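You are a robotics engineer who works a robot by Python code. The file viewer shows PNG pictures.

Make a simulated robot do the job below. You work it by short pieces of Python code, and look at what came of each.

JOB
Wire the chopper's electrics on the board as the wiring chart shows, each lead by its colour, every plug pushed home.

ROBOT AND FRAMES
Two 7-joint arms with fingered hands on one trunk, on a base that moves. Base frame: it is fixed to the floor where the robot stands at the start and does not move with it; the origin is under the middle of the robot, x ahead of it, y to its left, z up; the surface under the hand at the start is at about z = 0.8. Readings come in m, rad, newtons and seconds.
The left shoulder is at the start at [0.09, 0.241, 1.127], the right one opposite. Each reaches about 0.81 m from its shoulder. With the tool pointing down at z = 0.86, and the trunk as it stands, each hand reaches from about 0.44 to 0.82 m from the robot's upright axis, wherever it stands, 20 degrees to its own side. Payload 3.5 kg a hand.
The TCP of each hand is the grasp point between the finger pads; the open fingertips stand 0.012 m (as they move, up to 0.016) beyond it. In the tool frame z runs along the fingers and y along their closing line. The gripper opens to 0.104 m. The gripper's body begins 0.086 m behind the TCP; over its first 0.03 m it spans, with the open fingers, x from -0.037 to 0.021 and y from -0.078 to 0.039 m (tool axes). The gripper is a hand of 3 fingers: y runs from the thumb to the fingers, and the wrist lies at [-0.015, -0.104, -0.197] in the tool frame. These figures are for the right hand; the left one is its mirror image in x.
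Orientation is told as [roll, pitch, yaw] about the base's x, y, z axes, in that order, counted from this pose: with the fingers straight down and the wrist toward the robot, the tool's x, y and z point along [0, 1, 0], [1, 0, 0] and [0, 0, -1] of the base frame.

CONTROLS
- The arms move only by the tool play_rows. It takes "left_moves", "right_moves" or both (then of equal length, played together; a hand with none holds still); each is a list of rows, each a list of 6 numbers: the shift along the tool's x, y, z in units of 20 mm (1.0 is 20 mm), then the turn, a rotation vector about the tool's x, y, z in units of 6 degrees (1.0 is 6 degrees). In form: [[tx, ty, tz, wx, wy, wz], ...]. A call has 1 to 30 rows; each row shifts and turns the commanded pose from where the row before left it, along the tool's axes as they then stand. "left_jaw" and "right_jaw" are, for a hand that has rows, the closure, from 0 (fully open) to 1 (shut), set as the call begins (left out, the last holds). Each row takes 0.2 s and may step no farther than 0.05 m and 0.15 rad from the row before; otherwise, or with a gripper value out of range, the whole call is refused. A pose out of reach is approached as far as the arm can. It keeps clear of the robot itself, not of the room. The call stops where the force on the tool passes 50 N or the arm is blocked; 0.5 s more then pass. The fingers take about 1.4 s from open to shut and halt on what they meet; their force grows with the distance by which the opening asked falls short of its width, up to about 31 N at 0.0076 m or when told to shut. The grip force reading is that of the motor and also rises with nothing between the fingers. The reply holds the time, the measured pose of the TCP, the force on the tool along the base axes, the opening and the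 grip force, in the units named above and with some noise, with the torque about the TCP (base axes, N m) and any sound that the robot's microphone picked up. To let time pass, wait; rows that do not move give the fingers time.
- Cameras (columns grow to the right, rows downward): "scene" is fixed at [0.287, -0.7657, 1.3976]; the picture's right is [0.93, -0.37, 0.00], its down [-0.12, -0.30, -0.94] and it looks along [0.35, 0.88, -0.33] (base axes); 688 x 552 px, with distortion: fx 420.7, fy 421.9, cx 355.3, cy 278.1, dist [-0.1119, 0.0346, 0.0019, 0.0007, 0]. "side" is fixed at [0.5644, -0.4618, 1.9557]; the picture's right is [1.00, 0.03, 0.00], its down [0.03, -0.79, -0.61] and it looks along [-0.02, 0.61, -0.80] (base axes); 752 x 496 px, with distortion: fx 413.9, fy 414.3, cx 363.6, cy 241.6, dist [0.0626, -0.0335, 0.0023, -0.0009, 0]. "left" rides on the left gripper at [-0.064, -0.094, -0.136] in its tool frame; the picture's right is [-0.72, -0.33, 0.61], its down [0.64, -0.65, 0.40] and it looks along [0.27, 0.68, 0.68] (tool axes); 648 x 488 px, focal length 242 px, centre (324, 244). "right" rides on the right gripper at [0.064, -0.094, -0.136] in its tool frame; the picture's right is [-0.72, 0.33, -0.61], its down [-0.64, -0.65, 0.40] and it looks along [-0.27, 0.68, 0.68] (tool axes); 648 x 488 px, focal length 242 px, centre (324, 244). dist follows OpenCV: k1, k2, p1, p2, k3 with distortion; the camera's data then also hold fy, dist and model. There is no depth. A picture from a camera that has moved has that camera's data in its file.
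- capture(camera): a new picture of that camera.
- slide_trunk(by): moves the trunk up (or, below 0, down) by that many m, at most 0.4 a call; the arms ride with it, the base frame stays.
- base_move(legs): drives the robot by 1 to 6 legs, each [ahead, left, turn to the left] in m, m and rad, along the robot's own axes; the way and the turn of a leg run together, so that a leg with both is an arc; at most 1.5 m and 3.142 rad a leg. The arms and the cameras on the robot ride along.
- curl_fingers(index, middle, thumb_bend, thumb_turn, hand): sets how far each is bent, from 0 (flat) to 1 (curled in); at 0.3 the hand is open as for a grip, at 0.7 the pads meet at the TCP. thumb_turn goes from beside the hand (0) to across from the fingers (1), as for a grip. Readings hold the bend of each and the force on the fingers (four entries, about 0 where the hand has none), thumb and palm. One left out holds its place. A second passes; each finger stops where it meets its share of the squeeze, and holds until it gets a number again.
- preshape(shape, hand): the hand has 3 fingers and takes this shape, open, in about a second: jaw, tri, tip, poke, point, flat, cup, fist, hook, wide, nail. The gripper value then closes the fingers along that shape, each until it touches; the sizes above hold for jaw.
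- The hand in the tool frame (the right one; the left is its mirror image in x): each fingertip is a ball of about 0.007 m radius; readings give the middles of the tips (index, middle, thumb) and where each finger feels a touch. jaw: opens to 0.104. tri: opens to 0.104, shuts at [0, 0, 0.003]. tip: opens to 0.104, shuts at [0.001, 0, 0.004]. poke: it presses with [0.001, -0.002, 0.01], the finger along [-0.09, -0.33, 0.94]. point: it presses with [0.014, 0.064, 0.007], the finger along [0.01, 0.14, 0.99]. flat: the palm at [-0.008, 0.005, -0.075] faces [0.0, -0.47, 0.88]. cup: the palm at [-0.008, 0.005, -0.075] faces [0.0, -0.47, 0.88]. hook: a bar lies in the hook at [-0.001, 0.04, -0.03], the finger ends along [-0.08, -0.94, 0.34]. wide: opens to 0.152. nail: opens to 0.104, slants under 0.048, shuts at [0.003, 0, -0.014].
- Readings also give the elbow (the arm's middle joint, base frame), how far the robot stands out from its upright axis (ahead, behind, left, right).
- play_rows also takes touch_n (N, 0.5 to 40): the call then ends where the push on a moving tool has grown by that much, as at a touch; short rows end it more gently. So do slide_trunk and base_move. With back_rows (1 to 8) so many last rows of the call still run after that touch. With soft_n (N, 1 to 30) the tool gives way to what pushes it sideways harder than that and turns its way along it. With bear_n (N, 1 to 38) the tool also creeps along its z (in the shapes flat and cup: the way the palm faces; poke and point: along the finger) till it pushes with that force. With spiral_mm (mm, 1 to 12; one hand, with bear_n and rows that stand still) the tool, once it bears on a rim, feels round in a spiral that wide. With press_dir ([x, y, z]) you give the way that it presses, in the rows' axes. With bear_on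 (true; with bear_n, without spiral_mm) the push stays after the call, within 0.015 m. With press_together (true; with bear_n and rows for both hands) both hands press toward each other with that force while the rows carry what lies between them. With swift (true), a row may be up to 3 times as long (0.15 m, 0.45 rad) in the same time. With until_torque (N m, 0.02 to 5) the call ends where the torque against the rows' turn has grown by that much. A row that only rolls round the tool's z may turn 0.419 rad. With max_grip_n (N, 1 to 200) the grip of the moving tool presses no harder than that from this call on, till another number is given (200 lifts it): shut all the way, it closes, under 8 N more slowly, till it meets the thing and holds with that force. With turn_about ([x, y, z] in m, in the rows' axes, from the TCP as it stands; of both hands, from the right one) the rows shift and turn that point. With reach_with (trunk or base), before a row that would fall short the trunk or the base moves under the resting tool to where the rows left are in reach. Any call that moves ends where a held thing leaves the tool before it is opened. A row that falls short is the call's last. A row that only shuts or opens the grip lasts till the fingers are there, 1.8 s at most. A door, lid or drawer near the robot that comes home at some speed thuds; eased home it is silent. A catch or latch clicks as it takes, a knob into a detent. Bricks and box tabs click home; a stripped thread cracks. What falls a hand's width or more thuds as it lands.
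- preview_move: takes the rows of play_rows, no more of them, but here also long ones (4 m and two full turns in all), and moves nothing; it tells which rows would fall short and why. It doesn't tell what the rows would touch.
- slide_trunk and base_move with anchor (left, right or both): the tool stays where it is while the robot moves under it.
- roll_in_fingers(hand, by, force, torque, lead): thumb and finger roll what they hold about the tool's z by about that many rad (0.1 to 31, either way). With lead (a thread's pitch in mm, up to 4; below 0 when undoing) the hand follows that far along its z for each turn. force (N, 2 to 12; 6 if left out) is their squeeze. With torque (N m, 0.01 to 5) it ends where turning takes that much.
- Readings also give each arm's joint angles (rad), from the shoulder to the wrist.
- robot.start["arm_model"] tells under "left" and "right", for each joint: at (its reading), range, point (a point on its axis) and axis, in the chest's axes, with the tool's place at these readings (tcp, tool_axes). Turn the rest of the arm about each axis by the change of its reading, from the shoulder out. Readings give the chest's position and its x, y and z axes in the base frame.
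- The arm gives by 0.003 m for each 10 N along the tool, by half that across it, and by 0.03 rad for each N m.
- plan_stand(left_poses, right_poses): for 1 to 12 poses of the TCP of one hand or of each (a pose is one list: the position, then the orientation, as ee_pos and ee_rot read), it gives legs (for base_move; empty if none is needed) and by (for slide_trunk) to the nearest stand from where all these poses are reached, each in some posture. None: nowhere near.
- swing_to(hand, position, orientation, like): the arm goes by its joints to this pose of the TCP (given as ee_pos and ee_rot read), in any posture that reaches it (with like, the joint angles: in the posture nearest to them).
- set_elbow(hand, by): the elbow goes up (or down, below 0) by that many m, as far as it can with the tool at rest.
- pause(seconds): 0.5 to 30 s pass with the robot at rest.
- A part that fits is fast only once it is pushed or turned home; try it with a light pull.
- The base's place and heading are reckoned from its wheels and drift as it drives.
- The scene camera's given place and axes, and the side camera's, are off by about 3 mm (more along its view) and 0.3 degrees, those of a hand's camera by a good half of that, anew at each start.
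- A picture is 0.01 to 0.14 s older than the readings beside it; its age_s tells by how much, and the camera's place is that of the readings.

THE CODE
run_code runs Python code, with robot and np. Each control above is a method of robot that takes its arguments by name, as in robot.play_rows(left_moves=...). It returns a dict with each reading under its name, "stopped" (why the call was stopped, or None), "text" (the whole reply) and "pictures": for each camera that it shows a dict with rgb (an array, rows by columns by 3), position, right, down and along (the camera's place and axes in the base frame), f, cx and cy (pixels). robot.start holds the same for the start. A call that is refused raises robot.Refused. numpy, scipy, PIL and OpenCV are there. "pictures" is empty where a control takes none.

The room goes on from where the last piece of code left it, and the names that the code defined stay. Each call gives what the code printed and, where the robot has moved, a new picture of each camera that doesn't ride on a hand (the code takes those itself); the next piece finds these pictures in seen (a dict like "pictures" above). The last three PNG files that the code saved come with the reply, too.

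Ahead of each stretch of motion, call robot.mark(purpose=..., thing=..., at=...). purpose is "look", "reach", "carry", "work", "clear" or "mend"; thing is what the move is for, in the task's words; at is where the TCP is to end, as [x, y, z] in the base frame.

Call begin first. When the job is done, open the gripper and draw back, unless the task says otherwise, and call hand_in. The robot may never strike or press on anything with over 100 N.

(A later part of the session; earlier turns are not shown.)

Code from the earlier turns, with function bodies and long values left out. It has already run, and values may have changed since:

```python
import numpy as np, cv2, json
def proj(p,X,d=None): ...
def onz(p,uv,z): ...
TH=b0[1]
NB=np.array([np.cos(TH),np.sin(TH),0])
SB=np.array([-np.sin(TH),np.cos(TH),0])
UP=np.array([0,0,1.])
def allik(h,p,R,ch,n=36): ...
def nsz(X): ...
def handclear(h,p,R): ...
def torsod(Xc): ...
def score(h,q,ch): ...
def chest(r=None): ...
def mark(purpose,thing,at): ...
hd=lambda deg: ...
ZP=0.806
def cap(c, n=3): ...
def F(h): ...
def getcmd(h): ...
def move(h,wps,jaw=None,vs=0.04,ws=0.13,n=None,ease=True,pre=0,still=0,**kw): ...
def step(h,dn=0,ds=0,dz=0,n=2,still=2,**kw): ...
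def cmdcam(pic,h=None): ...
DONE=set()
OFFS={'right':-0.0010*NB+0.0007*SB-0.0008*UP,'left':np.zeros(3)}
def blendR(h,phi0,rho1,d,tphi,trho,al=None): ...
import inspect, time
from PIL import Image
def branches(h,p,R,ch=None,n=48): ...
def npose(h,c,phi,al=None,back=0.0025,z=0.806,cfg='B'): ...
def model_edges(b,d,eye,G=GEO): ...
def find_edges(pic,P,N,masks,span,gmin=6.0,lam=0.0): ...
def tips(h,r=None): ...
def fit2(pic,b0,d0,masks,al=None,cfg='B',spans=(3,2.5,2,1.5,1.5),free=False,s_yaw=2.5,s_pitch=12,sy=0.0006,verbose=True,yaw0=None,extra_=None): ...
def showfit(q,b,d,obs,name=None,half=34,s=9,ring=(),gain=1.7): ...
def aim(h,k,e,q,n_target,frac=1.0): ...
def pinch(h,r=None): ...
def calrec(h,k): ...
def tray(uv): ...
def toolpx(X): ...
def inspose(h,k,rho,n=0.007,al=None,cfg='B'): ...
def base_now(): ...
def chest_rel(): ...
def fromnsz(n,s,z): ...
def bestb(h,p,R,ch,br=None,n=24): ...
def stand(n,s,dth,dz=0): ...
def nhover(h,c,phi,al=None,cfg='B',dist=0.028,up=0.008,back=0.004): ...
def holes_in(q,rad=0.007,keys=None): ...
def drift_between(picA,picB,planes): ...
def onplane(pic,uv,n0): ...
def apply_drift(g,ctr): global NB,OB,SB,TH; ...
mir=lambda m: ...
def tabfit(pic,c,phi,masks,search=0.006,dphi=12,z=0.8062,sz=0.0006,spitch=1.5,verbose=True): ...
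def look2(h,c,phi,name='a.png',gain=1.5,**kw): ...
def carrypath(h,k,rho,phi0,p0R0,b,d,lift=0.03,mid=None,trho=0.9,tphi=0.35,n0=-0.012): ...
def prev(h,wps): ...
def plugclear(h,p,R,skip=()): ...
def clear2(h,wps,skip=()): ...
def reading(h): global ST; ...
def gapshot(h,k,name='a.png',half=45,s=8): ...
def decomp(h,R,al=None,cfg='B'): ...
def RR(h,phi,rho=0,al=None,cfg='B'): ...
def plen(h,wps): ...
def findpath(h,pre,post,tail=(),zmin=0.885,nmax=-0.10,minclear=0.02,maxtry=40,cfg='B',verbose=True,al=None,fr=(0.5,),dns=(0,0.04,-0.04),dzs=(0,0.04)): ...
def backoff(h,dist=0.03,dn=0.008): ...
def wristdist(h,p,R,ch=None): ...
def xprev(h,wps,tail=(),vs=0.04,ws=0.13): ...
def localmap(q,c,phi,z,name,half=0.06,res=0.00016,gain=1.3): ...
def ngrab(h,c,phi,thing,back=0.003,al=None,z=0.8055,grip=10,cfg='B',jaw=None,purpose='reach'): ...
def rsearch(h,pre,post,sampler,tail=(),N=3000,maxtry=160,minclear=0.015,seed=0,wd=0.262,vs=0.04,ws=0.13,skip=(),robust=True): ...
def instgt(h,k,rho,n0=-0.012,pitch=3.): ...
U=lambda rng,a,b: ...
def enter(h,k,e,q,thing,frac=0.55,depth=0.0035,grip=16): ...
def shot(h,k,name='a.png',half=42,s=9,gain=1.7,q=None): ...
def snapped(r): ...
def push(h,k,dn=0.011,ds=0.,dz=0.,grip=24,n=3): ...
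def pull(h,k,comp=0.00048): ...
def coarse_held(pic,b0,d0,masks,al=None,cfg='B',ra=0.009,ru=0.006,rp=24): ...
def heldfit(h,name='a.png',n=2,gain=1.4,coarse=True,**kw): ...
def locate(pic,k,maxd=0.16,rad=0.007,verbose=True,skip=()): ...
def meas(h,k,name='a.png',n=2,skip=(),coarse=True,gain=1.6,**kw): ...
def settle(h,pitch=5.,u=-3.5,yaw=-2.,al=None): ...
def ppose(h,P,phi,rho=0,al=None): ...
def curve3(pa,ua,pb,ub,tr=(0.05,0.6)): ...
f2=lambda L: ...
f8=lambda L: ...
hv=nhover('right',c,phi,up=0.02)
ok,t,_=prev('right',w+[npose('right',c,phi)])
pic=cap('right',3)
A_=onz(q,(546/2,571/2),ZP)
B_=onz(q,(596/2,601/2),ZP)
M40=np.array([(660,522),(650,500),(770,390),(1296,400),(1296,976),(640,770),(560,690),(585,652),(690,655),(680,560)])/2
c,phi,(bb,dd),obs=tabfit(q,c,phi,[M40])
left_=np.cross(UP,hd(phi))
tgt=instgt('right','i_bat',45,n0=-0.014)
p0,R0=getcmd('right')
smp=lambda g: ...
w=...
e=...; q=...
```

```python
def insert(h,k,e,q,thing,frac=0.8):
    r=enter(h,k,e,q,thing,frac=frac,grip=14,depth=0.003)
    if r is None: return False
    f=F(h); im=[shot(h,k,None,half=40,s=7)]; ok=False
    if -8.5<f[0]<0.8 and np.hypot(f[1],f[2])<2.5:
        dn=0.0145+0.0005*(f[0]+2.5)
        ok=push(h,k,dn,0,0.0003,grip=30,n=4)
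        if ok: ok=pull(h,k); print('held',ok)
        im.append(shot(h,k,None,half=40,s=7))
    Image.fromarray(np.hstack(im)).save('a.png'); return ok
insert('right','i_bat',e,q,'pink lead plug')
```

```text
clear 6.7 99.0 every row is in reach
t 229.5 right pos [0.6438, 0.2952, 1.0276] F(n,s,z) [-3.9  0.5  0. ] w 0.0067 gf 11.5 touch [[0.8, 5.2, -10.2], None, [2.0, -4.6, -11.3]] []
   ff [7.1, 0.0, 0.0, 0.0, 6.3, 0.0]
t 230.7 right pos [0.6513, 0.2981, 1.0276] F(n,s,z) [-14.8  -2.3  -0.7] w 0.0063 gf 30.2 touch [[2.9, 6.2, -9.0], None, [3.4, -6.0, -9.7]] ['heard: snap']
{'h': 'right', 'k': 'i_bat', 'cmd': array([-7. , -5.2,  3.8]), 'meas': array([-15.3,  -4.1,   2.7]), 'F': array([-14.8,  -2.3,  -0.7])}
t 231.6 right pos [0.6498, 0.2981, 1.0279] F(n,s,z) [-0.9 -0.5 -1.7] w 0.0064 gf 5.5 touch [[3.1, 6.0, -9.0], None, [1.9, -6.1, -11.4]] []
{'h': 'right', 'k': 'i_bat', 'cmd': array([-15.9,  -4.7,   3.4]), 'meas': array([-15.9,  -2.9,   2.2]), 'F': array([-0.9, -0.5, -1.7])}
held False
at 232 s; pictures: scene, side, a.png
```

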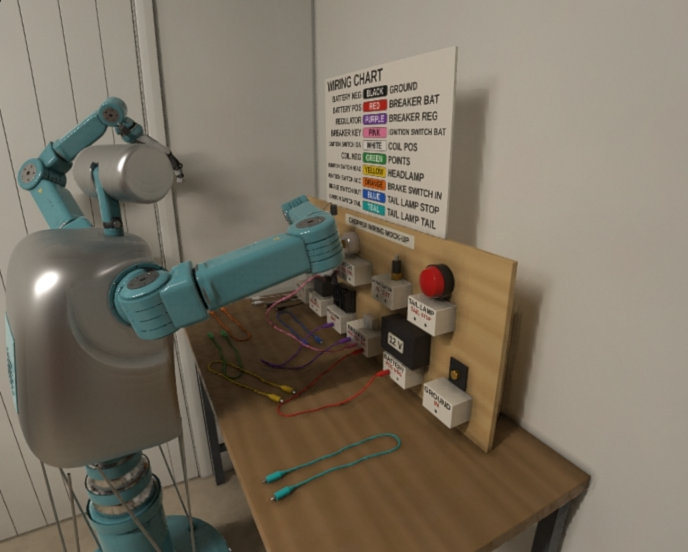

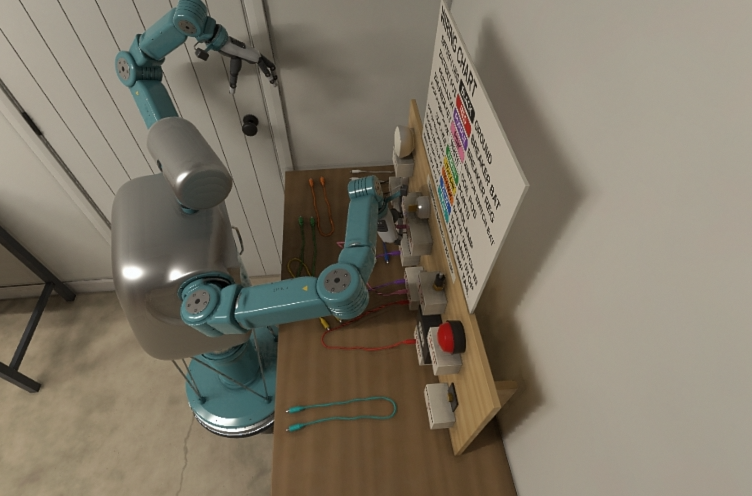

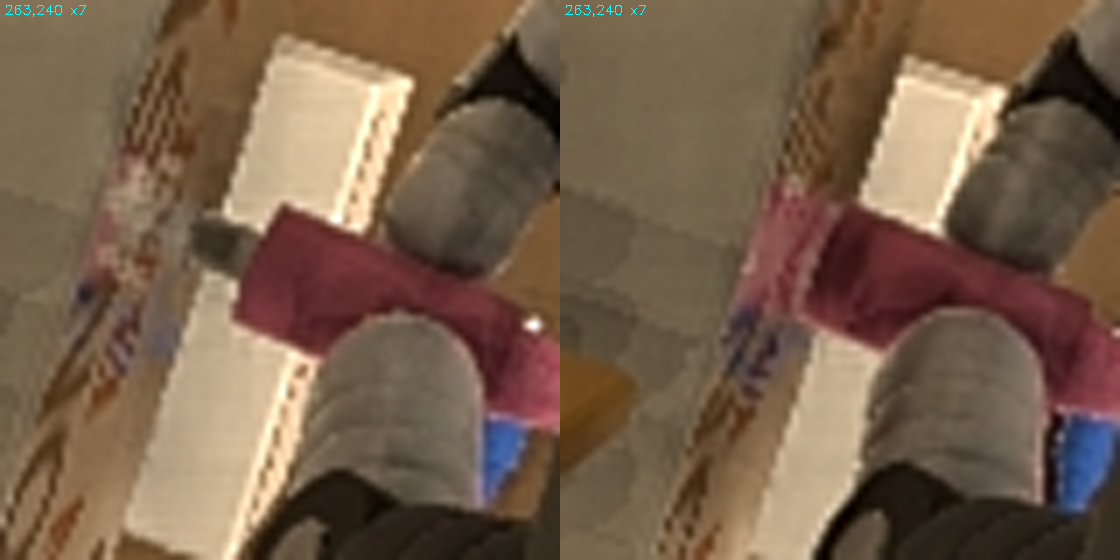

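```python
r=step('right',dn=-0.003,dz=-0.0004,n=1,still=0,max_grip_n=14); print(F('right'))
if F('right')[0]>1.5: DONE.add('i_bat')
CHR=chest_rel(); nb=nsz(np.r_[base_now()[:2],0])[0]; print(nb,np.degrees(base_now()[2]-TH))
def tp(h,n,s,ph,al=35): return (h,npose(h,fromnsz(n,s,0),ph+np.degrees(TH),np.radians(al)))
def ip(h,k,rho): return (h,inspose(h,k,rho))
tasks={'Rpatch':tp('right',-0.2,0.44,100),'Rpatch170':tp('right',-0.22,0.42,-175),'Rteal':tp('right',-0.33,-0.13,-170),'Rneg':ip('right','bat_neg',35),'Riacc':ip('right','i_acc',45),'Rttail-':ip('right','t_tail',-24),
 'Lblk':tp('left',-0.056,0.643,14),'Lwht':tp('left',-0.112,0.74,-8),'Lblue':tp('left',-0.072,0.355,-88),'Lorg':tp('left',-0.29,0.745,94),'Lgrn':tp('left',-0.285,0.535,94),'Lyel':tp('left',-0.245,0.125,-61),
 'Lbout':ip('left','b_out',80),'Lbin':ip('left','b_in',70),'Lpts':ip('left','points',35),'Lcpos':ip('left','c_pos',35),'Lign':ip('left','i_ign',45),'Lhead':ip('left','headlamp',45)}
def bestbr(h,p,R,ch,n=24):
    out=[-1,-1]
    for q_,e_,_ in allik(h,p,R,ch,n): i=0 if q_[5]>0 else 1; out[i]=max(out[i],score(h,q_,ch))
    return '%4.1f/%4.1f'%tuple(out)
for th_,dz in[(15,0),(7,0),(0,0),(0,0.1),(-7,0),(0,0.2)]:
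    ch_=stand(nb[0],nb[1],th_,dz); print(th_,dz,'; '.join('%s %s'%(k,bestbr(h,*pr,ch_)) for k,(h,pr) in tasks.items()))
```

```text
t 232.3 right pos [0.6479, 0.2973, 1.0278] F(n,s,z) [ 2.4 -0.7  0.9] w 0.007 gf 9.3 touch [[1.9, 5.3, -9.6], None, [4.4, -6.3, -11.6]] []
[ 2.4 -0.7  0.9]
[-0.63004601  0.22972777  0.        ] 15.262420916653289
15 0 Rpatch  0.0/ 0.7; Rpatch170  0.4/ 0.4; Rteal  0.7/ 0.5; Rneg  0.6/ 0.4; Riacc  0.6/ 0.2; Rttail-  0.3/ 0.3; Lblk  0.5/ 0.4; Lwht  0.1/ 0.5; Lblue  0.6/ 0.7; Lorg  0.2/ 0.2; Lgrn  0.2/ 0.2; Lyel -0.1/-0.1; Lbout -1.0/-1.0; Lbin -1.0/-1.0; Lpts  0.4/ 0.6; Lcpos  0.7/ 0.5; Lign  0.5/ 0.2; Lhead  0.6/ 0.5
7 0 Rpatch  0.1/ 0.5; Rpatch170  0.2/ 0.2; Rteal  0.4/ 0.4; Rneg  0.6/ 0.3; Riacc  0.7/ 0.1; Rttail-  0.3/ 0.3; Lblk  0.4/ 0.3; Lwht  0.2/ 0.5; Lblue  0.5/ 0.6; Lorg  0.1/ 0.1; Lgrn  0.3/ 0.3; Lyel  0.0/ 0.0; Lbout  0.2/ 0.1; Lbin  0.2/ 0.0; Lpts  0.4/ 0.5; Lcpos  0.7/ 0.4; Lign  0.7/ 0.1; Lhead  0.5/ 0.4
0 0 Rpatch  0.1/ 0.4; Rpatch170 -1.0/-1.0; Rteal  0.5/ 0.5; Rneg  0.6/ 0.3; Riacc  0.5/ 0.1; Rttail-  0.2/ 0.2; Lblk  0.4/ 0.3; Lwht  0.1/ 0.5; Lblue  0.4/ 0.6; Lorg  0.2/ 0.2; Lgrn  0.3/ 0.3; Lyel  0.1/ 0.1; Lbout  0.4/ 0.3; Lbin  0.4/ 0.2; Lpts  0.3/ 0.4; Lcpos  0.7/ 0.3; Lign  0.7/ 0.1; Lhead  0.4/ 0.4
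0 0.1 Rpatch -1.0/ 0.3; Rpatch170 -1.0/-1.0; Rteal  0.6/ 0.6; Rneg  0.5/ 0.6; Riacc  0.5/ 0.2; Rttail-  0.3/ 0.3; Lblk  0.4/ 0.6; Lwht -1.0/ 0.7; Lblue  0.4/ 0.7; Lorg  0.4/ 0.4; Lgrn  0.4/ 0.4; Lyel  0.1/ 0.2; Lbout  0.4/ 0.3; Lbin  0.4/ 0.3; Lpts  0.5/ 0.6; Lcpos  0.5/ 0.6; Lign  0.7/ 0.2; Lhead  0.4/ 0.4
-7 0 Rpatch  0.2/ 0.2; Rpatch170 -1.0/-1.0; Rteal  0.4/ 0.4; Rneg  0.7/ 0.4; Riacc  0.3/ 0.1; Rttail-  0.2/ 0.2; Lblk  0.4/ 0.2; Lwht -1.0/ 0.5; Lblue  0.4/ 0.6; Lorg  0.3/ 0.3; Lgrn  0.2/ 0.2; Lyel  0.1/ 0.1; Lbout  0.6/ 0.5; Lbin  0.6/ 0.4; Lpts  0.4/ 0.5; Lcpos  0.6/ 0.3; Lign  0.7/ 0.0; Lhead  0.5/ 0.4
0 0.2 Rpatch -1.0/-0.0; Rpatch170 -1.0/-1.0; Rteal  0.4/ 0.4; Rneg  0.4/ 0.7; Riacc  0.5/ 0.3; Rttail-  0.4/ 0.4; Lblk  0.5/ 0.5; Lwht  0.1/ 0.7; Lblue  0.5/ 0.7; Lorg  0.5/ 0.5; Lgrn  0.5/ 0.5; Lyel  0.1/ 0.1; Lbout  0.3/ 0.3; Lbin  0.4/ 0.3; Lpts  0.6/ 0.6; Lcpos  0.4/ 0.7; Lign  0.7/ 0.4; Lhead  0.5/ 0.5
at 232 s; pictures: scene, side
```

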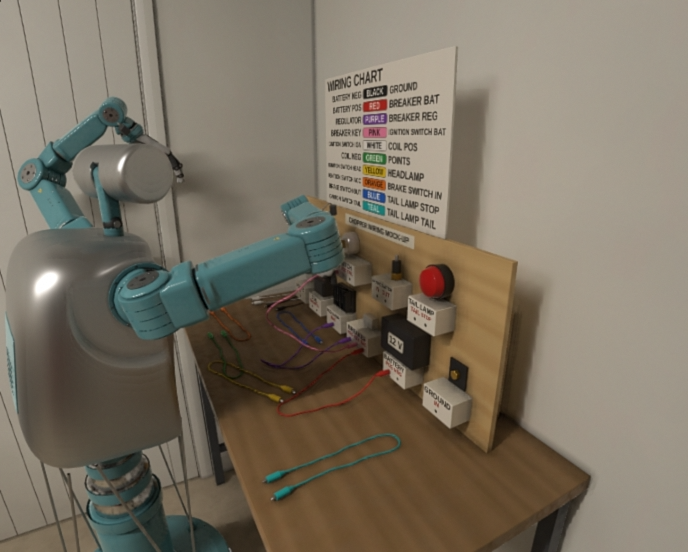

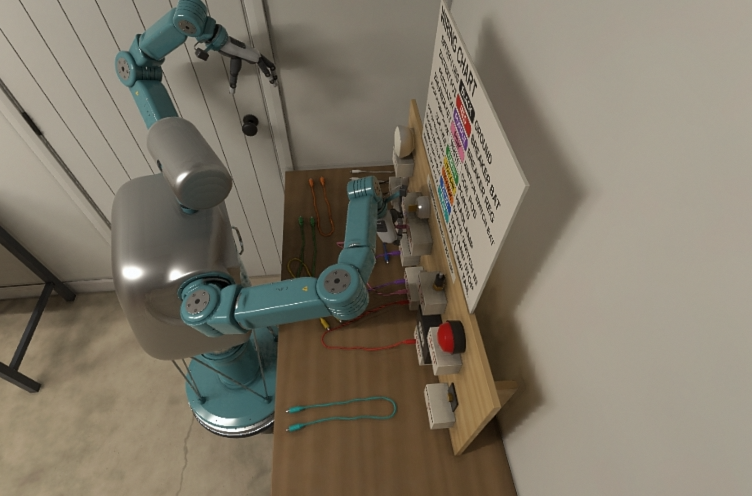

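```python
pl=cap('left',10); ps=cap('side',8)
Image.fromarray(np.clip(pl['rgb'][175:285,335:455]*2.2,0,255).astype('uint8')).resize((1080,990),Image.LANCZOS).save('a.png')
def nsmap(p,z,nr,sr,res=0.0006,gain=1.6,name=None,grid=0.05):
    ns=np.arange(nr[1],nr[0],-res); ss=np.arange(sr[1],sr[0],-res); N_,S_=np.meshgrid(ns,ss,indexing='ij'); W=fromnsz(0,0,z)+N_.ravel()[:,None]*NB+S_.ravel()[:,None]*SB
    uv=proj(p,W).astype(np.float32); uv[((W-np.array(p['position']))@np.array(p['along']))<0.01]=-10
    a=cv2.remap(p['rgb'].astype(np.float32),uv[:,0].reshape(N_.shape),uv[:,1].reshape(N_.shape),cv2.INTER_CUBIC); a=np.ascontiguousarray(np.clip(a*gain,0,255).astype(np.uint8))
    for x in np.arange(np.ceil(nr[0]/grid)*grid,nr[1],grid): i=int(round((nr[1]-x)/res)); cv2.line(a,(0,i),(8,i),(0,255,255),1); cv2.putText(a,'%.2f'%x,(10,i+4),0,0.4,(0,255,255),1)
    for y in np.arange(np.ceil(sr[0]/grid)*grid,sr[1],grid): i=int(round((sr[1]-y)/res)); cv2.line(a,(i,0),(i,8),(0,255,255),1); cv2.putText(a,'%.2f'%y,(i-14,20),0,0.4,(0,255,255),1)
    if name: Image.fromarray(a).save(name)
    return a
nsmap(pl,0.804,(-0.42,0.22),(0.1,0.88),0.0007,2.0,'b.png'); nsmap(ps,0.804,(-0.42,0.1),(-0.25,0.88),0.0009,1.9,'c.png');
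```

```text
at 232 s; pictures: a.png, b.png, c.png
```

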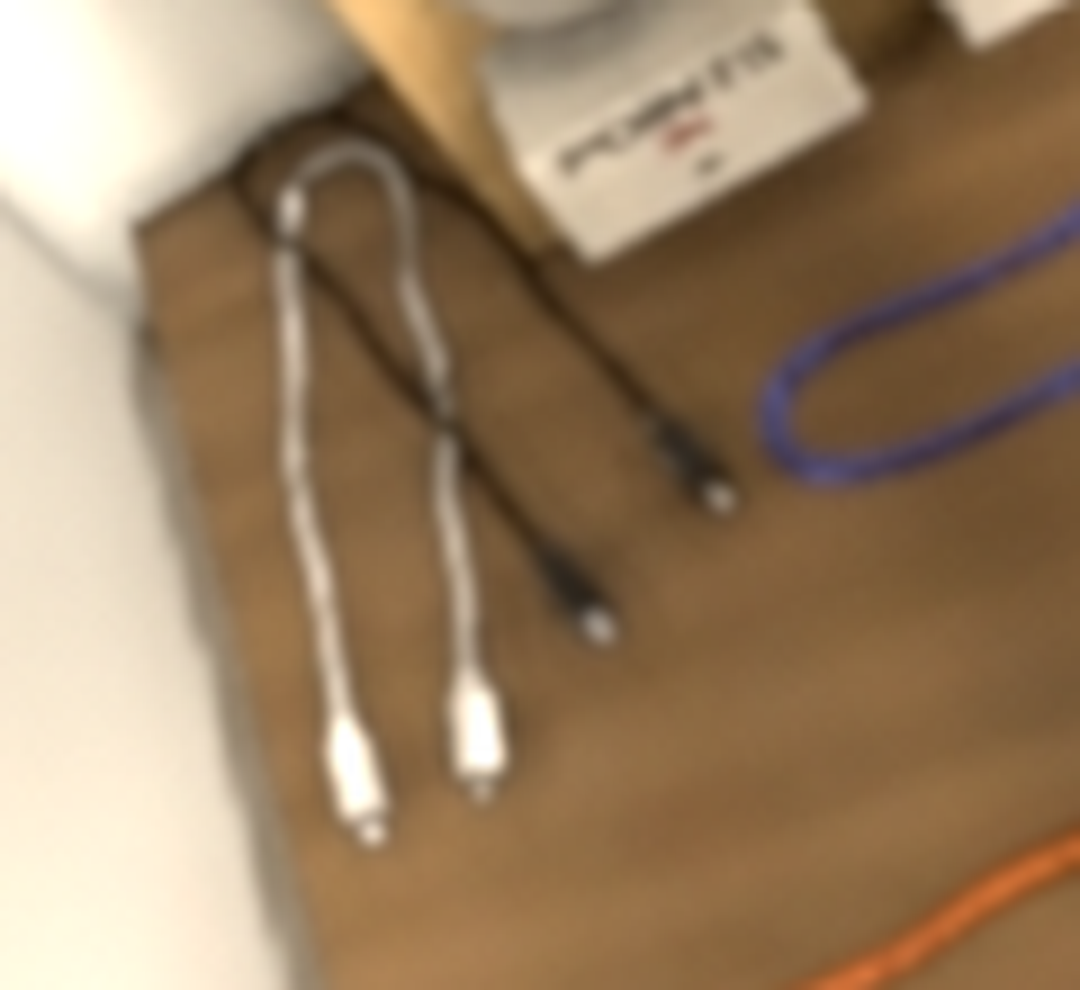

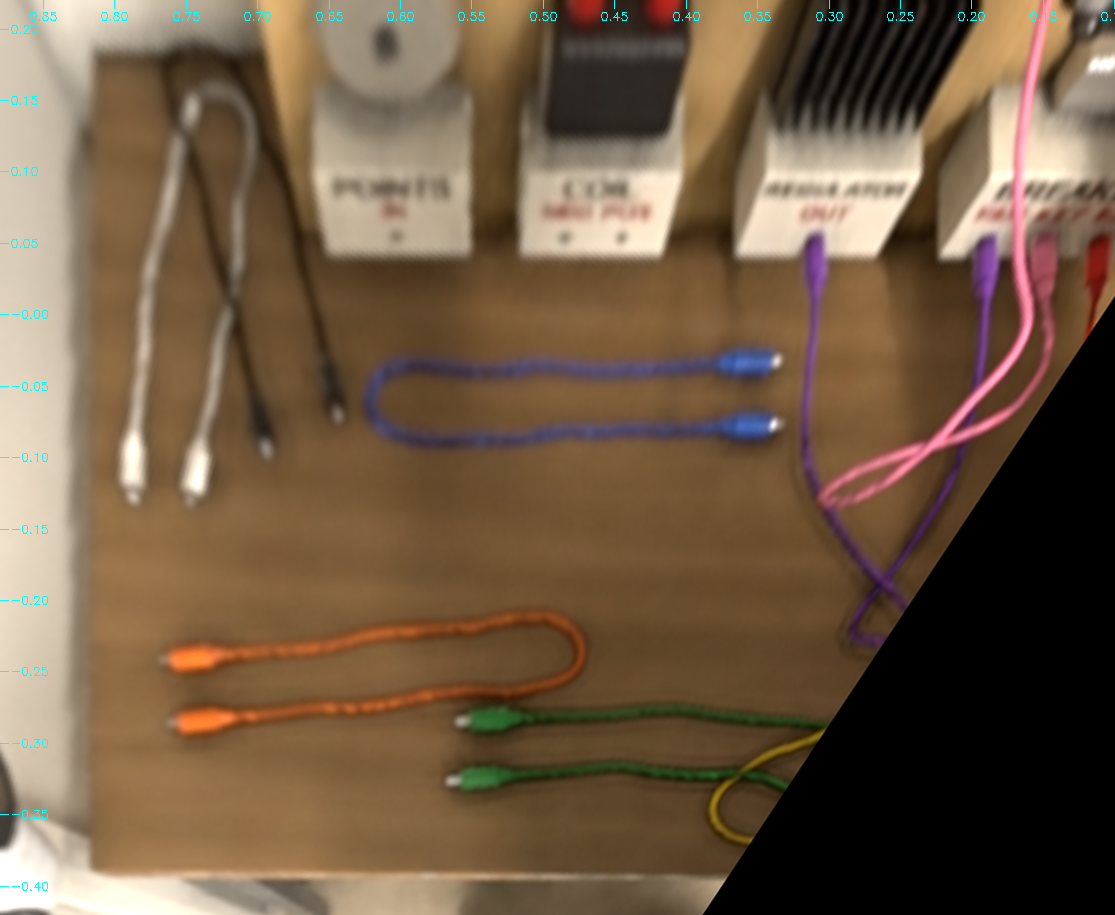

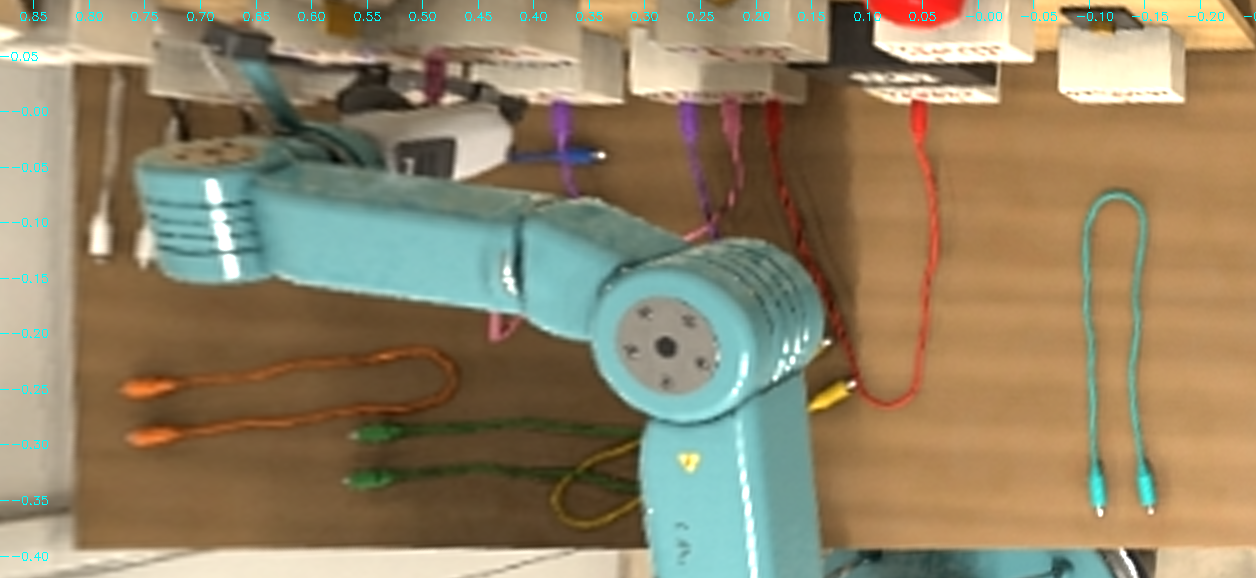

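```python
ch0=stand(nb[0],nb[1],0,0)
def showbest(h,p,R,ch,br=None,n=36):
    s=[(score(h,q_,ch),q_,e_) for q_,e_,_ in allik(h,p,R,ch,n) if br is None or np.sign(q_[5])==br]
    if not s: return 'none'
    s=max(s,key=lambda t:t[0]); return '%.2f q%s elb%s hc%.0f'%(s[0],s[1].round(1).tolist(),nsz(s[2])[0].round(2).tolist(),handclear(h,p,R)*1e3)
for al in(0,-12,-25):
    print('pick',al,showbest('left',*tp('left',-0.055,0.646,-167,al)[1],ch0,-1))
    for n_,s_,ph in[(-0.3,-0.02,-170),(-0.26,-0.02,-170),(-0.26,-0.02,170),(-0.22,-0.03,-150)]:
        print('    set',n_,s_,ph,showbest('left',*tp('left',n_,s_,ph,al)[1],ch0,-1))
for n_,s_,ph in[(-0.3,-0.02,-170),(-0.26,-0.02,170),(-0.3,-0.02,-120),(-0.3,-0.02,-90)]: print('R',n_,s_,ph,showbest('right',*tp('right',n_,s_,ph)[1],ch0,1))
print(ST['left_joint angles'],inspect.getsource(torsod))
```

```text
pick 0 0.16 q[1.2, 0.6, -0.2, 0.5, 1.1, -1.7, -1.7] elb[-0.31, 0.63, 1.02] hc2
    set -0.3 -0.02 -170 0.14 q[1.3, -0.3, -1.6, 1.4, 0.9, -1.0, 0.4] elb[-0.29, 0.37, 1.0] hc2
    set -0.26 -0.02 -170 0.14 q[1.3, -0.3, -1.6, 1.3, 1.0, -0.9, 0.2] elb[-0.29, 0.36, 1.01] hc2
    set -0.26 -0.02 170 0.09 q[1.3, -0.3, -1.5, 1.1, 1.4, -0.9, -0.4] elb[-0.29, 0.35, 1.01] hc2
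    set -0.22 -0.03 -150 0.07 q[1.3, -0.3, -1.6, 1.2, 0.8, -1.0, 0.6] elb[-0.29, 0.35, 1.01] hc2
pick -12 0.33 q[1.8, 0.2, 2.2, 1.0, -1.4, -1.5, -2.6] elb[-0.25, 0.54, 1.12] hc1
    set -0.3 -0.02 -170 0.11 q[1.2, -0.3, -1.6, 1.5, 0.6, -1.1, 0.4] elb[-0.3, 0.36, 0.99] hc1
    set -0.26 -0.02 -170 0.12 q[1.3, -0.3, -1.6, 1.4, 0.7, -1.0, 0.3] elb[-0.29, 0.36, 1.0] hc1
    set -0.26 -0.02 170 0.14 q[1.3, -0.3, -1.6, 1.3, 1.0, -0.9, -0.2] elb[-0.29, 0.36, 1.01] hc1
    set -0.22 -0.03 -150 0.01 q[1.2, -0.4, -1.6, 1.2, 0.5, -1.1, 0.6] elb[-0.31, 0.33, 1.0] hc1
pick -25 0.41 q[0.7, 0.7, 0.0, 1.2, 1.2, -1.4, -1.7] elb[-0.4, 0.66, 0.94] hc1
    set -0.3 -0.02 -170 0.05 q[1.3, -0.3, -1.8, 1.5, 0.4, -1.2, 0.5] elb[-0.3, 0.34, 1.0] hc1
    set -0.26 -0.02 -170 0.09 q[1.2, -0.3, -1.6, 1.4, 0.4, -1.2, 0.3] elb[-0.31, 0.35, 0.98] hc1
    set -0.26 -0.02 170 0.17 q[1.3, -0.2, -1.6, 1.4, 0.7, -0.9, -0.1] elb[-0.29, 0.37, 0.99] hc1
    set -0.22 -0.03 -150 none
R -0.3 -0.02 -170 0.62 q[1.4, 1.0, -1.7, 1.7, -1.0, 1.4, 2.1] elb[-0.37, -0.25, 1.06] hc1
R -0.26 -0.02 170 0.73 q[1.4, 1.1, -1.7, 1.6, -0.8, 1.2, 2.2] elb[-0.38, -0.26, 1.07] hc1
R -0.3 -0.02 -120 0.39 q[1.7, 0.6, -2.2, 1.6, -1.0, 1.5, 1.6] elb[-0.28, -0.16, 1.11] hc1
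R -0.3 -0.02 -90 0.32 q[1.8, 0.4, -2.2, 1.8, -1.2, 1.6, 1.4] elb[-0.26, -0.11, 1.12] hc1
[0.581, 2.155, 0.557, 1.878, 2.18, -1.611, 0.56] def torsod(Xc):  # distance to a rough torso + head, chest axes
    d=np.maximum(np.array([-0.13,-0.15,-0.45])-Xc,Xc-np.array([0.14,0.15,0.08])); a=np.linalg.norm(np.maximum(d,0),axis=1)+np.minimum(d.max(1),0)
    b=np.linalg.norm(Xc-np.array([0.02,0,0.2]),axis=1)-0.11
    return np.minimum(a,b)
at 232 s; pictures: none, as the robot has not moved
```

```python
tasks={'Rfront':tp('right',-0.3,-0.02,-150),'Rteal':tp('right',-0.33,-0.13,-175),'Rneg':ip('right','bat_neg',35),'Riacc':ip('right','i_acc',70),'Ritail':ip('right','i_tail',60),'Rttail-':ip('right','t_tail',-24),
 'Lblk':tp('left',-0.055,0.646,-167,-20),'Lset':tp('left',-0.28,-0.02,-175,-20),'Lwht':tp('left',-0.112,0.74,-8),'Lblue':tp('left',-0.072,0.355,-88),'Lorg':tp('left',-0.29,0.745,94),'Lgrn':tp('left',-0.285,0.535,94),'Lyel':tp('left',-0.245,0.125,-61),
 'Lbout':ip('left','b_out',70),'Lbin':ip('left','b_in',60),'Lpts':ip('left','points',35),'Lcpos':ip('left','c_pos',35),'Lign':ip('left','i_ign',60),'Lhead':ip('left','headlamp',45)}
for s_,th_,dz in[(0.15,0,0),(0.15,-6,0),(0.15,0,0.1),(0.15,-6,0.1),(0.15,0,0.18)]:
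    ch_=stand(nb[0],s_,th_,dz); print(s_,th_,dz,'; '.join('%s %s'%(k,bestbr(h,*pr,ch_)) for k,(h,pr) in tasks.items()))
```

```text
0.15 0 0 Rfront  0.6/ 0.6; Rteal  0.7/ 0.7; Rneg  0.7/ 0.3; Riacc  0.5/ 0.2; Ritail  0.5/ 0.1; Rttail-  0.2/ 0.1; Lblk  0.4/ 0.4; Lset  0.3/ 0.4; Lwht  0.1/ 0.7; Lblue  0.7/ 0.7; Lorg  0.3/ 0.3; Lgrn  0.2/ 0.2; Lyel  0.1/ 0.1; Lbout  0.5/ 0.2; Lbin  0.6/ 0.1; Lpts  0.6/ 0.6; Lcpos  0.7/ 0.4; Lign  0.8/ 0.2; Lhead  0.6/ 0.6
0.15 -6 0 Rfront  0.5/ 0.5; Rteal  0.6/ 0.6; Rneg  0.7/ 0.3; Riacc  0.3/ 0.1; Ritail  0.4/ 0.1; Rttail-  0.2/ 0.2; Lblk  0.4/ 0.4; Lset  0.3/ 0.5; Lwht  0.1/ 0.7; Lblue  0.7/ 0.7; Lorg  0.4/ 0.4; Lgrn  0.2/ 0.2; Lyel  0.0/ 0.0; Lbout  0.7/ 0.4; Lbin  0.7/ 0.2; Lpts  0.6/ 0.6; Lcpos  0.7/ 0.5; Lign  0.7/ 0.2; Lhead  0.6/ 0.6
0.15 0 0.1 Rfront  0.6/ 0.6; Rteal  0.7/ 0.7; Rneg  0.5/ 0.5; Riacc  0.5/ 0.4; Ritail  0.5/ 0.3; Rttail-  0.2/ 0.2; Lblk -1.0/-1.0; Lset  0.1/ 0.3; Lwht -1.0/ 0.7; Lblue  0.7/ 0.7; Lorg  0.4/ 0.4; Lgrn  0.3/ 0.3; Lyel  0.1/ 0.2; Lbout  0.5/ 0.4; Lbin  0.6/ 0.3; Lpts  0.6/ 0.6; Lcpos  0.5/ 0.6; Lign  0.8/ 0.3; Lhead  0.7/ 0.7
0.15 -6 0.1 Rfront  0.5/ 0.5; Rteal  0.7/ 0.7; Rneg  0.6/ 0.5; Riacc  0.3/ 0.2; Ritail  0.4/ 0.1; Rttail-  0.2/ 0.1; Lblk -1.0/-1.0; Lset  0.0/ 0.5; Lwht -1.0/ 0.7; Lblue  0.6/ 0.7; Lorg  0.5/ 0.4; Lgrn  0.4/ 0.4; Lyel  0.1/ 0.2; Lbout  0.7/ 0.5; Lbin  0.7/ 0.4; Lpts  0.6/ 0.6; Lcpos  0.5/ 0.6; Lign  0.7/ 0.3; Lhead  0.7/ 0.6
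0.15 0 0.18 Rfront  0.6/ 0.6; Rteal  0.7/ 0.7; Rneg  0.5/ 0.5; Riacc  0.5/ 0.4; Ritail  0.5/ 0.3; Rttail-  0.2/ 0.2; Lblk -1.0/-1.0; Lset -1.0/ 0.2; Lwht -1.0/ 0.6; Lblue  0.7/ 0.7; Lorg  0.3/ 0.3; Lgrn  0.4/ 0.4; Lyel  0.2/ 0.3; Lbout  0.5/ 0.4; Lbin  0.6/ 0.4; Lpts  0.6/ 0.6; Lcpos  0.5/ 0.7; Lign  0.8/ 0.5; Lhead  0.7/ 0.7
at 232 s; pictures: none, as the robot has not moved
```

```python
park=ppose('right',fromnsz(-0.27,-0.135,0.97),-135+np.degrees(TH),5)
smp=lambda g:[(fromnsz(U(g,-0.16,-0.08),U(g,0.1,0.2),U(g,1.06,1.1)),RR('right',U(g,-40,5),U(g,20,50))),(fromnsz(U(g,-0.26,-0.14),U(g,-0.06,0.08),U(g,1.0,1.07)),RR('right',U(g,-110,-50),U(g,0,40)))]
w=rsearch('right',[backoff('right')],[park],smp,skip=['i_bat'],N=1000,minclear=0.03)
if w:
    print(clear2('right',w,skip=['i_bat'])); mark('clear','pink lead plug',park[0])
    r=move('right',w,jaw=0.8,pre=1,max_grip_n=10); print(ST['right_joint angles'],nsz(np.array(ST['right_elbow'])))
    pl0=cap('left',6); pr0=cap('right',4)
    Image.fromarray(np.clip(pl0['rgb']*1.5,0,255).astype('uint8')).resize((1296,976),Image.LANCZOS).save('a.png')
```

```text
no path 160 {' joint 3, 6 at its end (': 160}
at 232 s; pictures: scene, side
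```

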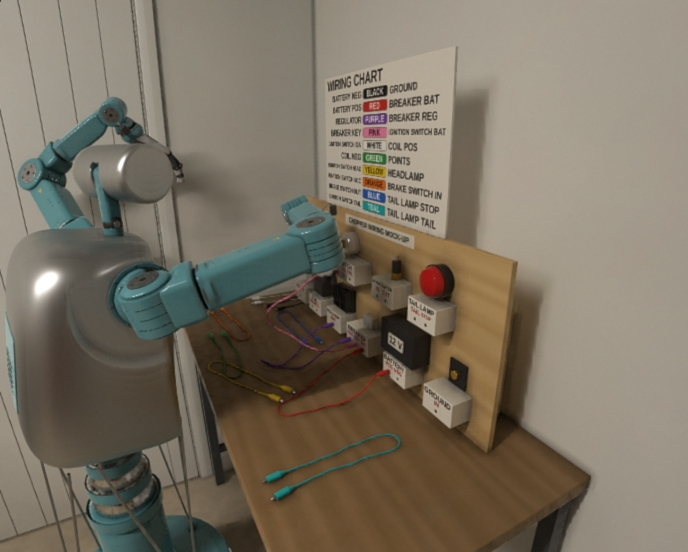

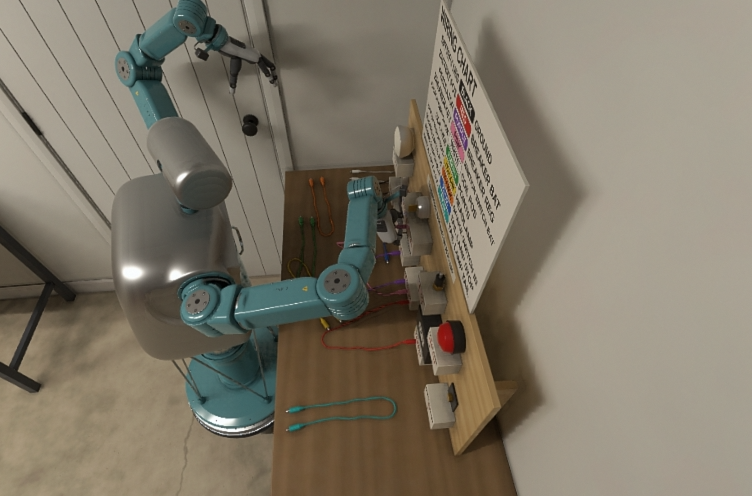

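```python
park=ppose('right',fromnsz(-0.27,-0.135,0.91),-135+np.degrees(TH),15); print(showbest('right',*park,chest(),1))
smp=lambda g:[(fromnsz(U(g,-0.16,-0.08),U(g,0.1,0.2),U(g,1.04,1.09)),RR('right',U(g,-40,5),U(g,30,60))),(fromnsz(U(g,-0.26,-0.14),U(g,-0.06,0.08),U(g,0.94,1.03)),RR('right',U(g,-110,-40),U(g,15,55)))]
w=rsearch('right',[backoff('right')],[park],smp,skip=['i_bat'],N=1000,minclear=0.03,maxtry=100)
if w:
    print(clear2('right',w,skip=['i_bat'])); mark('clear','pink lead plug',park[0])
    r=move('right',w,jaw=0.8,pre=1,max_grip_n=10); print(ST['right_joint angles'],nsz(np.array(ST['right_elbow'])))
    pl0=cap('left',6); pr0=cap('right',4)
    Image.fromarray(np.clip(pl0['rgb']*1.5,0,255).astype('uint8')).resize((1296,976),Image.LANCZOS).save('a.png')
```

```text
0.52 q[-0.3, 2.0, -0.1, 2.0, -1.0, 1.5, 1.6] elb[-0.33, -0.22, 1.23] hc91
try 1 rows 22 [([-0.135, 0.123, 1.066], [-37.0, 34.0]), ([-0.173, 0.024, 0.976], [-69.0, 27.0])]
[(9, 99), (17, 99), (35, 99), (53, 99), (73, 99), (90, 99), (104, 99), (119, 99), (125, 99), (128, 99), (132, 99), (136, 99), (141, 99), (147, 99), (131, 99), (118, 99), (107, 99), (98, 99), (92, 99), (88, 99), (87, 99), (89, 99), (90, 99)]
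t 238.1 right pos [0.4367, -0.1756, 0.8982] F(n,s,z) [ 0.3 -0.  -0.7] w 0.021 gf 0.0 touch None []
[2.248, 1.515, -2.271, 1.979, -1.211, 1.88, 1.815] [[-0.36107447 -0.25867203  1.1323    ]]
at 238 s; pictures: scene, side, a.png
```

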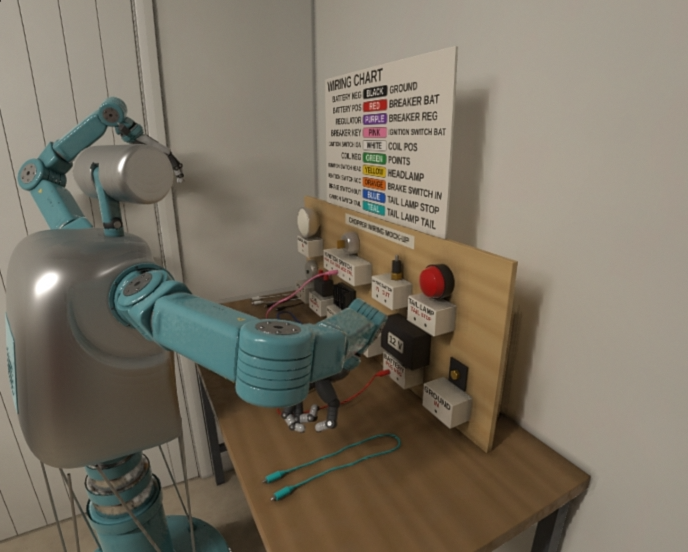

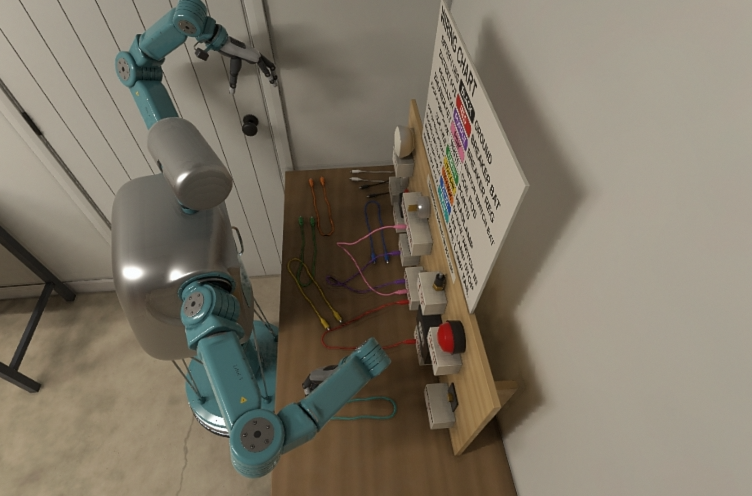

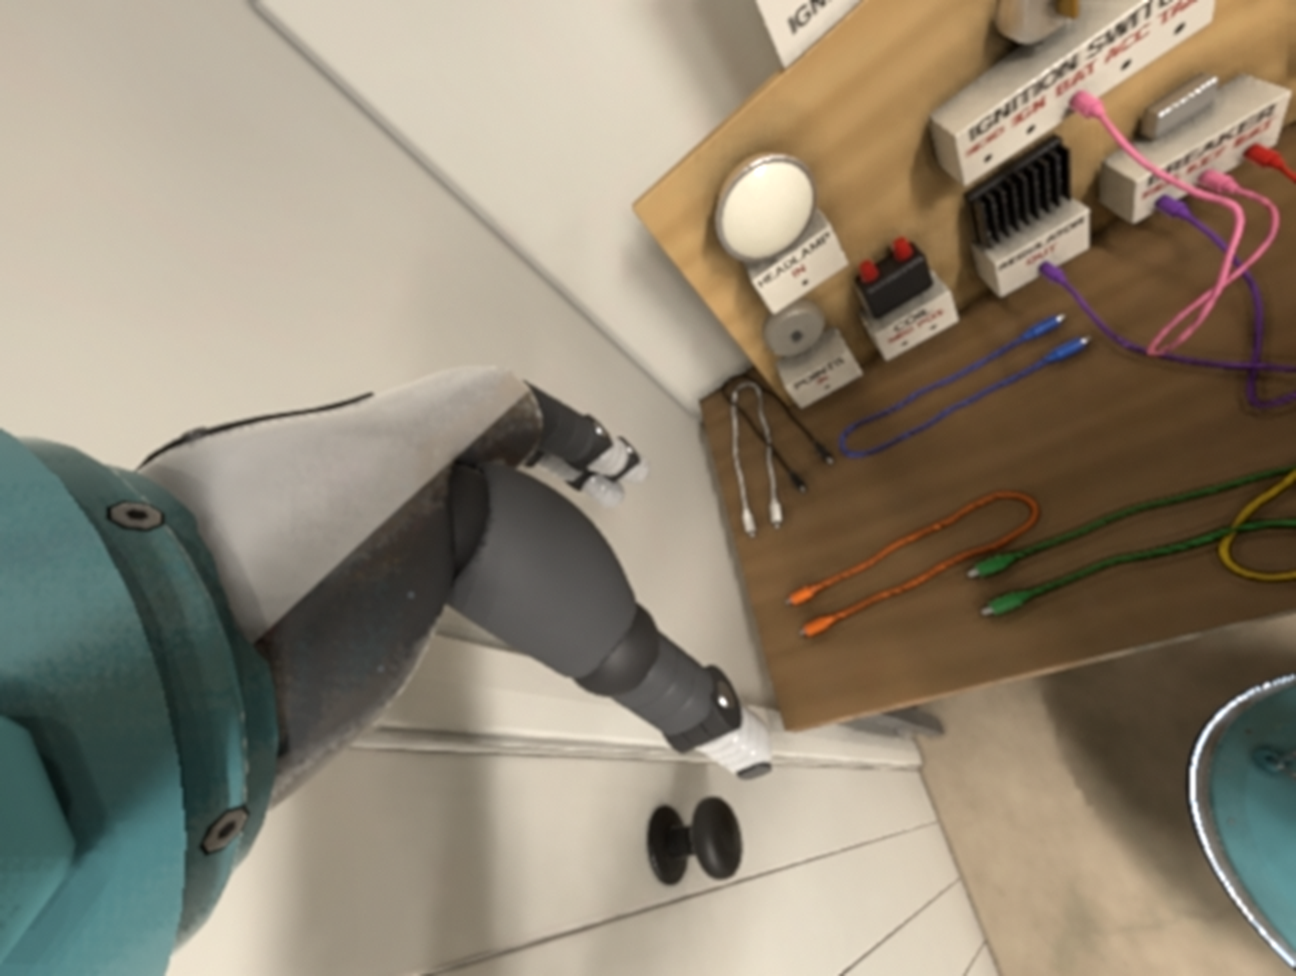

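```python
import inspect
names=[k for k,v in globals().items() if inspect.isfunction(v) and v.__module__ in ('__main__',None,'builtins') or (inspect.isfunction(v) and v.__globals__ is globals())]
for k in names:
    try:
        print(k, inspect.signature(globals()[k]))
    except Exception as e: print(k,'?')
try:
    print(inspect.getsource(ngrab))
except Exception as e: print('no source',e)
```

```text
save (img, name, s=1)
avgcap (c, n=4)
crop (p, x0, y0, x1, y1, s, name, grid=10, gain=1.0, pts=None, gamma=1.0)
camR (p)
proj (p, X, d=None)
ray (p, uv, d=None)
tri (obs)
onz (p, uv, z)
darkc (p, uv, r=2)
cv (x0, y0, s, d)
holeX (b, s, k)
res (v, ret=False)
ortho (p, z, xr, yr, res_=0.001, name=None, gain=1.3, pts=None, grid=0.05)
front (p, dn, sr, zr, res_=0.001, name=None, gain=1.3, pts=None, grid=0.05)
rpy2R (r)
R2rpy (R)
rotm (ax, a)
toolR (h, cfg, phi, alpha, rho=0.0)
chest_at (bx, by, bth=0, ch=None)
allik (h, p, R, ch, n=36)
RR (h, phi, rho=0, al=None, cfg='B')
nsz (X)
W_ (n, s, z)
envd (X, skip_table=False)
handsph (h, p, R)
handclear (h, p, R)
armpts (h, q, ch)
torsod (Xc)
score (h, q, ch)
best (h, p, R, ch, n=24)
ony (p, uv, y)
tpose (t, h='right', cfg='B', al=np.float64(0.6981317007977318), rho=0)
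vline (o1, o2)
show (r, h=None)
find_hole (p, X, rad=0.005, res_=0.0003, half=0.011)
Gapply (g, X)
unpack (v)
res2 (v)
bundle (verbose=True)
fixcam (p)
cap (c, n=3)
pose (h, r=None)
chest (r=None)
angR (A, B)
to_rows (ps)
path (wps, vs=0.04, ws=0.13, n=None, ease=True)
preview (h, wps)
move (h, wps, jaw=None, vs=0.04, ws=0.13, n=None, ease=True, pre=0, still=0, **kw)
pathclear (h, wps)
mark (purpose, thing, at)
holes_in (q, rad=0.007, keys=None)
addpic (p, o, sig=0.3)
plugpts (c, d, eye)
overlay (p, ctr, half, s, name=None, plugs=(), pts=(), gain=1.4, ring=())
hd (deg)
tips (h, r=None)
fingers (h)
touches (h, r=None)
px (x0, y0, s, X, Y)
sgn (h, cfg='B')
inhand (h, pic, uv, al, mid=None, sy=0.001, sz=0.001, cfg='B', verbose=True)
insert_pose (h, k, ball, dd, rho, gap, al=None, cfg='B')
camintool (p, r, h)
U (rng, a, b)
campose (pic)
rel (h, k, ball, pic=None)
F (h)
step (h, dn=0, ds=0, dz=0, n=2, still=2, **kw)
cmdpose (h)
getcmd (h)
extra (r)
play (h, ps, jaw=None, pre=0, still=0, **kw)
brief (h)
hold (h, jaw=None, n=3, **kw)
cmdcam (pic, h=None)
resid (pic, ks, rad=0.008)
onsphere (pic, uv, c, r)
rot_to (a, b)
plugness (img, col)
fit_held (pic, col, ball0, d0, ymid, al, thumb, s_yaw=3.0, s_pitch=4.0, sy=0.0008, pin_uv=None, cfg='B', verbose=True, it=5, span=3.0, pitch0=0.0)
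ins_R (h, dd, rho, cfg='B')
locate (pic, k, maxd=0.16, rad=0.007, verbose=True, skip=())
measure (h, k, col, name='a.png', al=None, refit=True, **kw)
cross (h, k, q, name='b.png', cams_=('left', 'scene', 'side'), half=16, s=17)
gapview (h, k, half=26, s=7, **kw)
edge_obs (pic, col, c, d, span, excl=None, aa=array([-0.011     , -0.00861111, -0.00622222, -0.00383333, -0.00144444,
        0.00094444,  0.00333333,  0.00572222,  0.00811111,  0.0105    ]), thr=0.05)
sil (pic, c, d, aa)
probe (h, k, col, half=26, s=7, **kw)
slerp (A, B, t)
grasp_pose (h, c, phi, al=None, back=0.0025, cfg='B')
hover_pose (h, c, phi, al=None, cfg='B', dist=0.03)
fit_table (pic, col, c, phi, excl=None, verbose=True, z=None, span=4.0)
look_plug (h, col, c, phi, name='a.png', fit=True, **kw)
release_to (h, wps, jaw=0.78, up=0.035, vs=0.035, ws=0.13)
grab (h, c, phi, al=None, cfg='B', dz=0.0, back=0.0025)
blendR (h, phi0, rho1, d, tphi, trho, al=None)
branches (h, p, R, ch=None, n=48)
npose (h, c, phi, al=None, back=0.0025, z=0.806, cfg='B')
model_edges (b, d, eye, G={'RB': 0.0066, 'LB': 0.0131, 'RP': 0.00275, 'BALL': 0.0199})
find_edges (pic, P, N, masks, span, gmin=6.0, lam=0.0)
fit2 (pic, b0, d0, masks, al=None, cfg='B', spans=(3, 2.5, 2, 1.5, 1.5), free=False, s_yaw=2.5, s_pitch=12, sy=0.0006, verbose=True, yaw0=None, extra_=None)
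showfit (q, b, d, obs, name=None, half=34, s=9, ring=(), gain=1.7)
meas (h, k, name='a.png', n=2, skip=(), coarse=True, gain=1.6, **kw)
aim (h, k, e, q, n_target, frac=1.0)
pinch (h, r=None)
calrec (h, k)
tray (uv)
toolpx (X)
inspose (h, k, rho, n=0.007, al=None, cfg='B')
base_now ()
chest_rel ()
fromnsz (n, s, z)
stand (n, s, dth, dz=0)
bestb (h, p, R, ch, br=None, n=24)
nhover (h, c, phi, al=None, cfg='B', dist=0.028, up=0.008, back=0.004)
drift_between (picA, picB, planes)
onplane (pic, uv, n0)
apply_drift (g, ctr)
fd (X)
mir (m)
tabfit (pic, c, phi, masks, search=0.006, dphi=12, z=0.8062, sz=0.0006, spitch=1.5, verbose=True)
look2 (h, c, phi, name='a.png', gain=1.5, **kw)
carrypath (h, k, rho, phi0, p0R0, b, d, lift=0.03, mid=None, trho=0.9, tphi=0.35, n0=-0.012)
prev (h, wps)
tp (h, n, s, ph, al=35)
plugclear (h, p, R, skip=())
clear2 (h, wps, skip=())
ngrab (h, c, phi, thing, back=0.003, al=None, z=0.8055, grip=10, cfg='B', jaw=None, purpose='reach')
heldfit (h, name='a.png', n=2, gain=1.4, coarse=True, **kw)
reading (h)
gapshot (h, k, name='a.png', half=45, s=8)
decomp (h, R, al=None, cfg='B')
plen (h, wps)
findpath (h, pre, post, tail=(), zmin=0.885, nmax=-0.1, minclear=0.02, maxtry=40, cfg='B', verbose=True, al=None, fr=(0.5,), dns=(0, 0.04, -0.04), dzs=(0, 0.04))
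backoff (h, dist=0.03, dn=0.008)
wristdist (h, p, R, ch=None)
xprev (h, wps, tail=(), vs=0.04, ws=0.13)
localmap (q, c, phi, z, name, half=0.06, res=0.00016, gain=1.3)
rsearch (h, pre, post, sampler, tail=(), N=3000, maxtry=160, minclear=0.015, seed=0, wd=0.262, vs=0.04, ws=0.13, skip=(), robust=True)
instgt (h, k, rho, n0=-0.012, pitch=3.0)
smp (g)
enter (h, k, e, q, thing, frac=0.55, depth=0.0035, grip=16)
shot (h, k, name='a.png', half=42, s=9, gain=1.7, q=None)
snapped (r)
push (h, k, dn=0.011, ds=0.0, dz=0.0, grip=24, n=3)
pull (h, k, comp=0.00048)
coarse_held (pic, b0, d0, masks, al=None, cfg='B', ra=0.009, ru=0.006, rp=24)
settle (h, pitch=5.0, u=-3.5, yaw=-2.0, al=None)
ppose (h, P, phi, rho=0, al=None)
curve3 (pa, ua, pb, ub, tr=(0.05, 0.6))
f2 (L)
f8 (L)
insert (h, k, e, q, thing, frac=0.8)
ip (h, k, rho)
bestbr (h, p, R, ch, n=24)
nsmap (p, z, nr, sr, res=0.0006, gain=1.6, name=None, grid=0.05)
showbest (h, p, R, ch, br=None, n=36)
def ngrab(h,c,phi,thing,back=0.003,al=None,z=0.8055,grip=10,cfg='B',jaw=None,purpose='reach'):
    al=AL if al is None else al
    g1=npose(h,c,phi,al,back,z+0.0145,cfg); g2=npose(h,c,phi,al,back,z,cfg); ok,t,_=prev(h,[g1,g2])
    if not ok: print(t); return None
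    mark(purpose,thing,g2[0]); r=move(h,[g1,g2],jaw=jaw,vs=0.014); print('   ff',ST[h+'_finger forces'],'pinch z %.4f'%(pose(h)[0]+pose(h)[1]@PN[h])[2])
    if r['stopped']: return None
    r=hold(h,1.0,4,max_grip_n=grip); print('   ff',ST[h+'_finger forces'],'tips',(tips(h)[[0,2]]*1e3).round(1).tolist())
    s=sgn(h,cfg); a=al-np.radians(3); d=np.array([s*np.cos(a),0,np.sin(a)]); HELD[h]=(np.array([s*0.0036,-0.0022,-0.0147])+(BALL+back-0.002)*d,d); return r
at 238 s; pictures: none, as the robot has not moved
```

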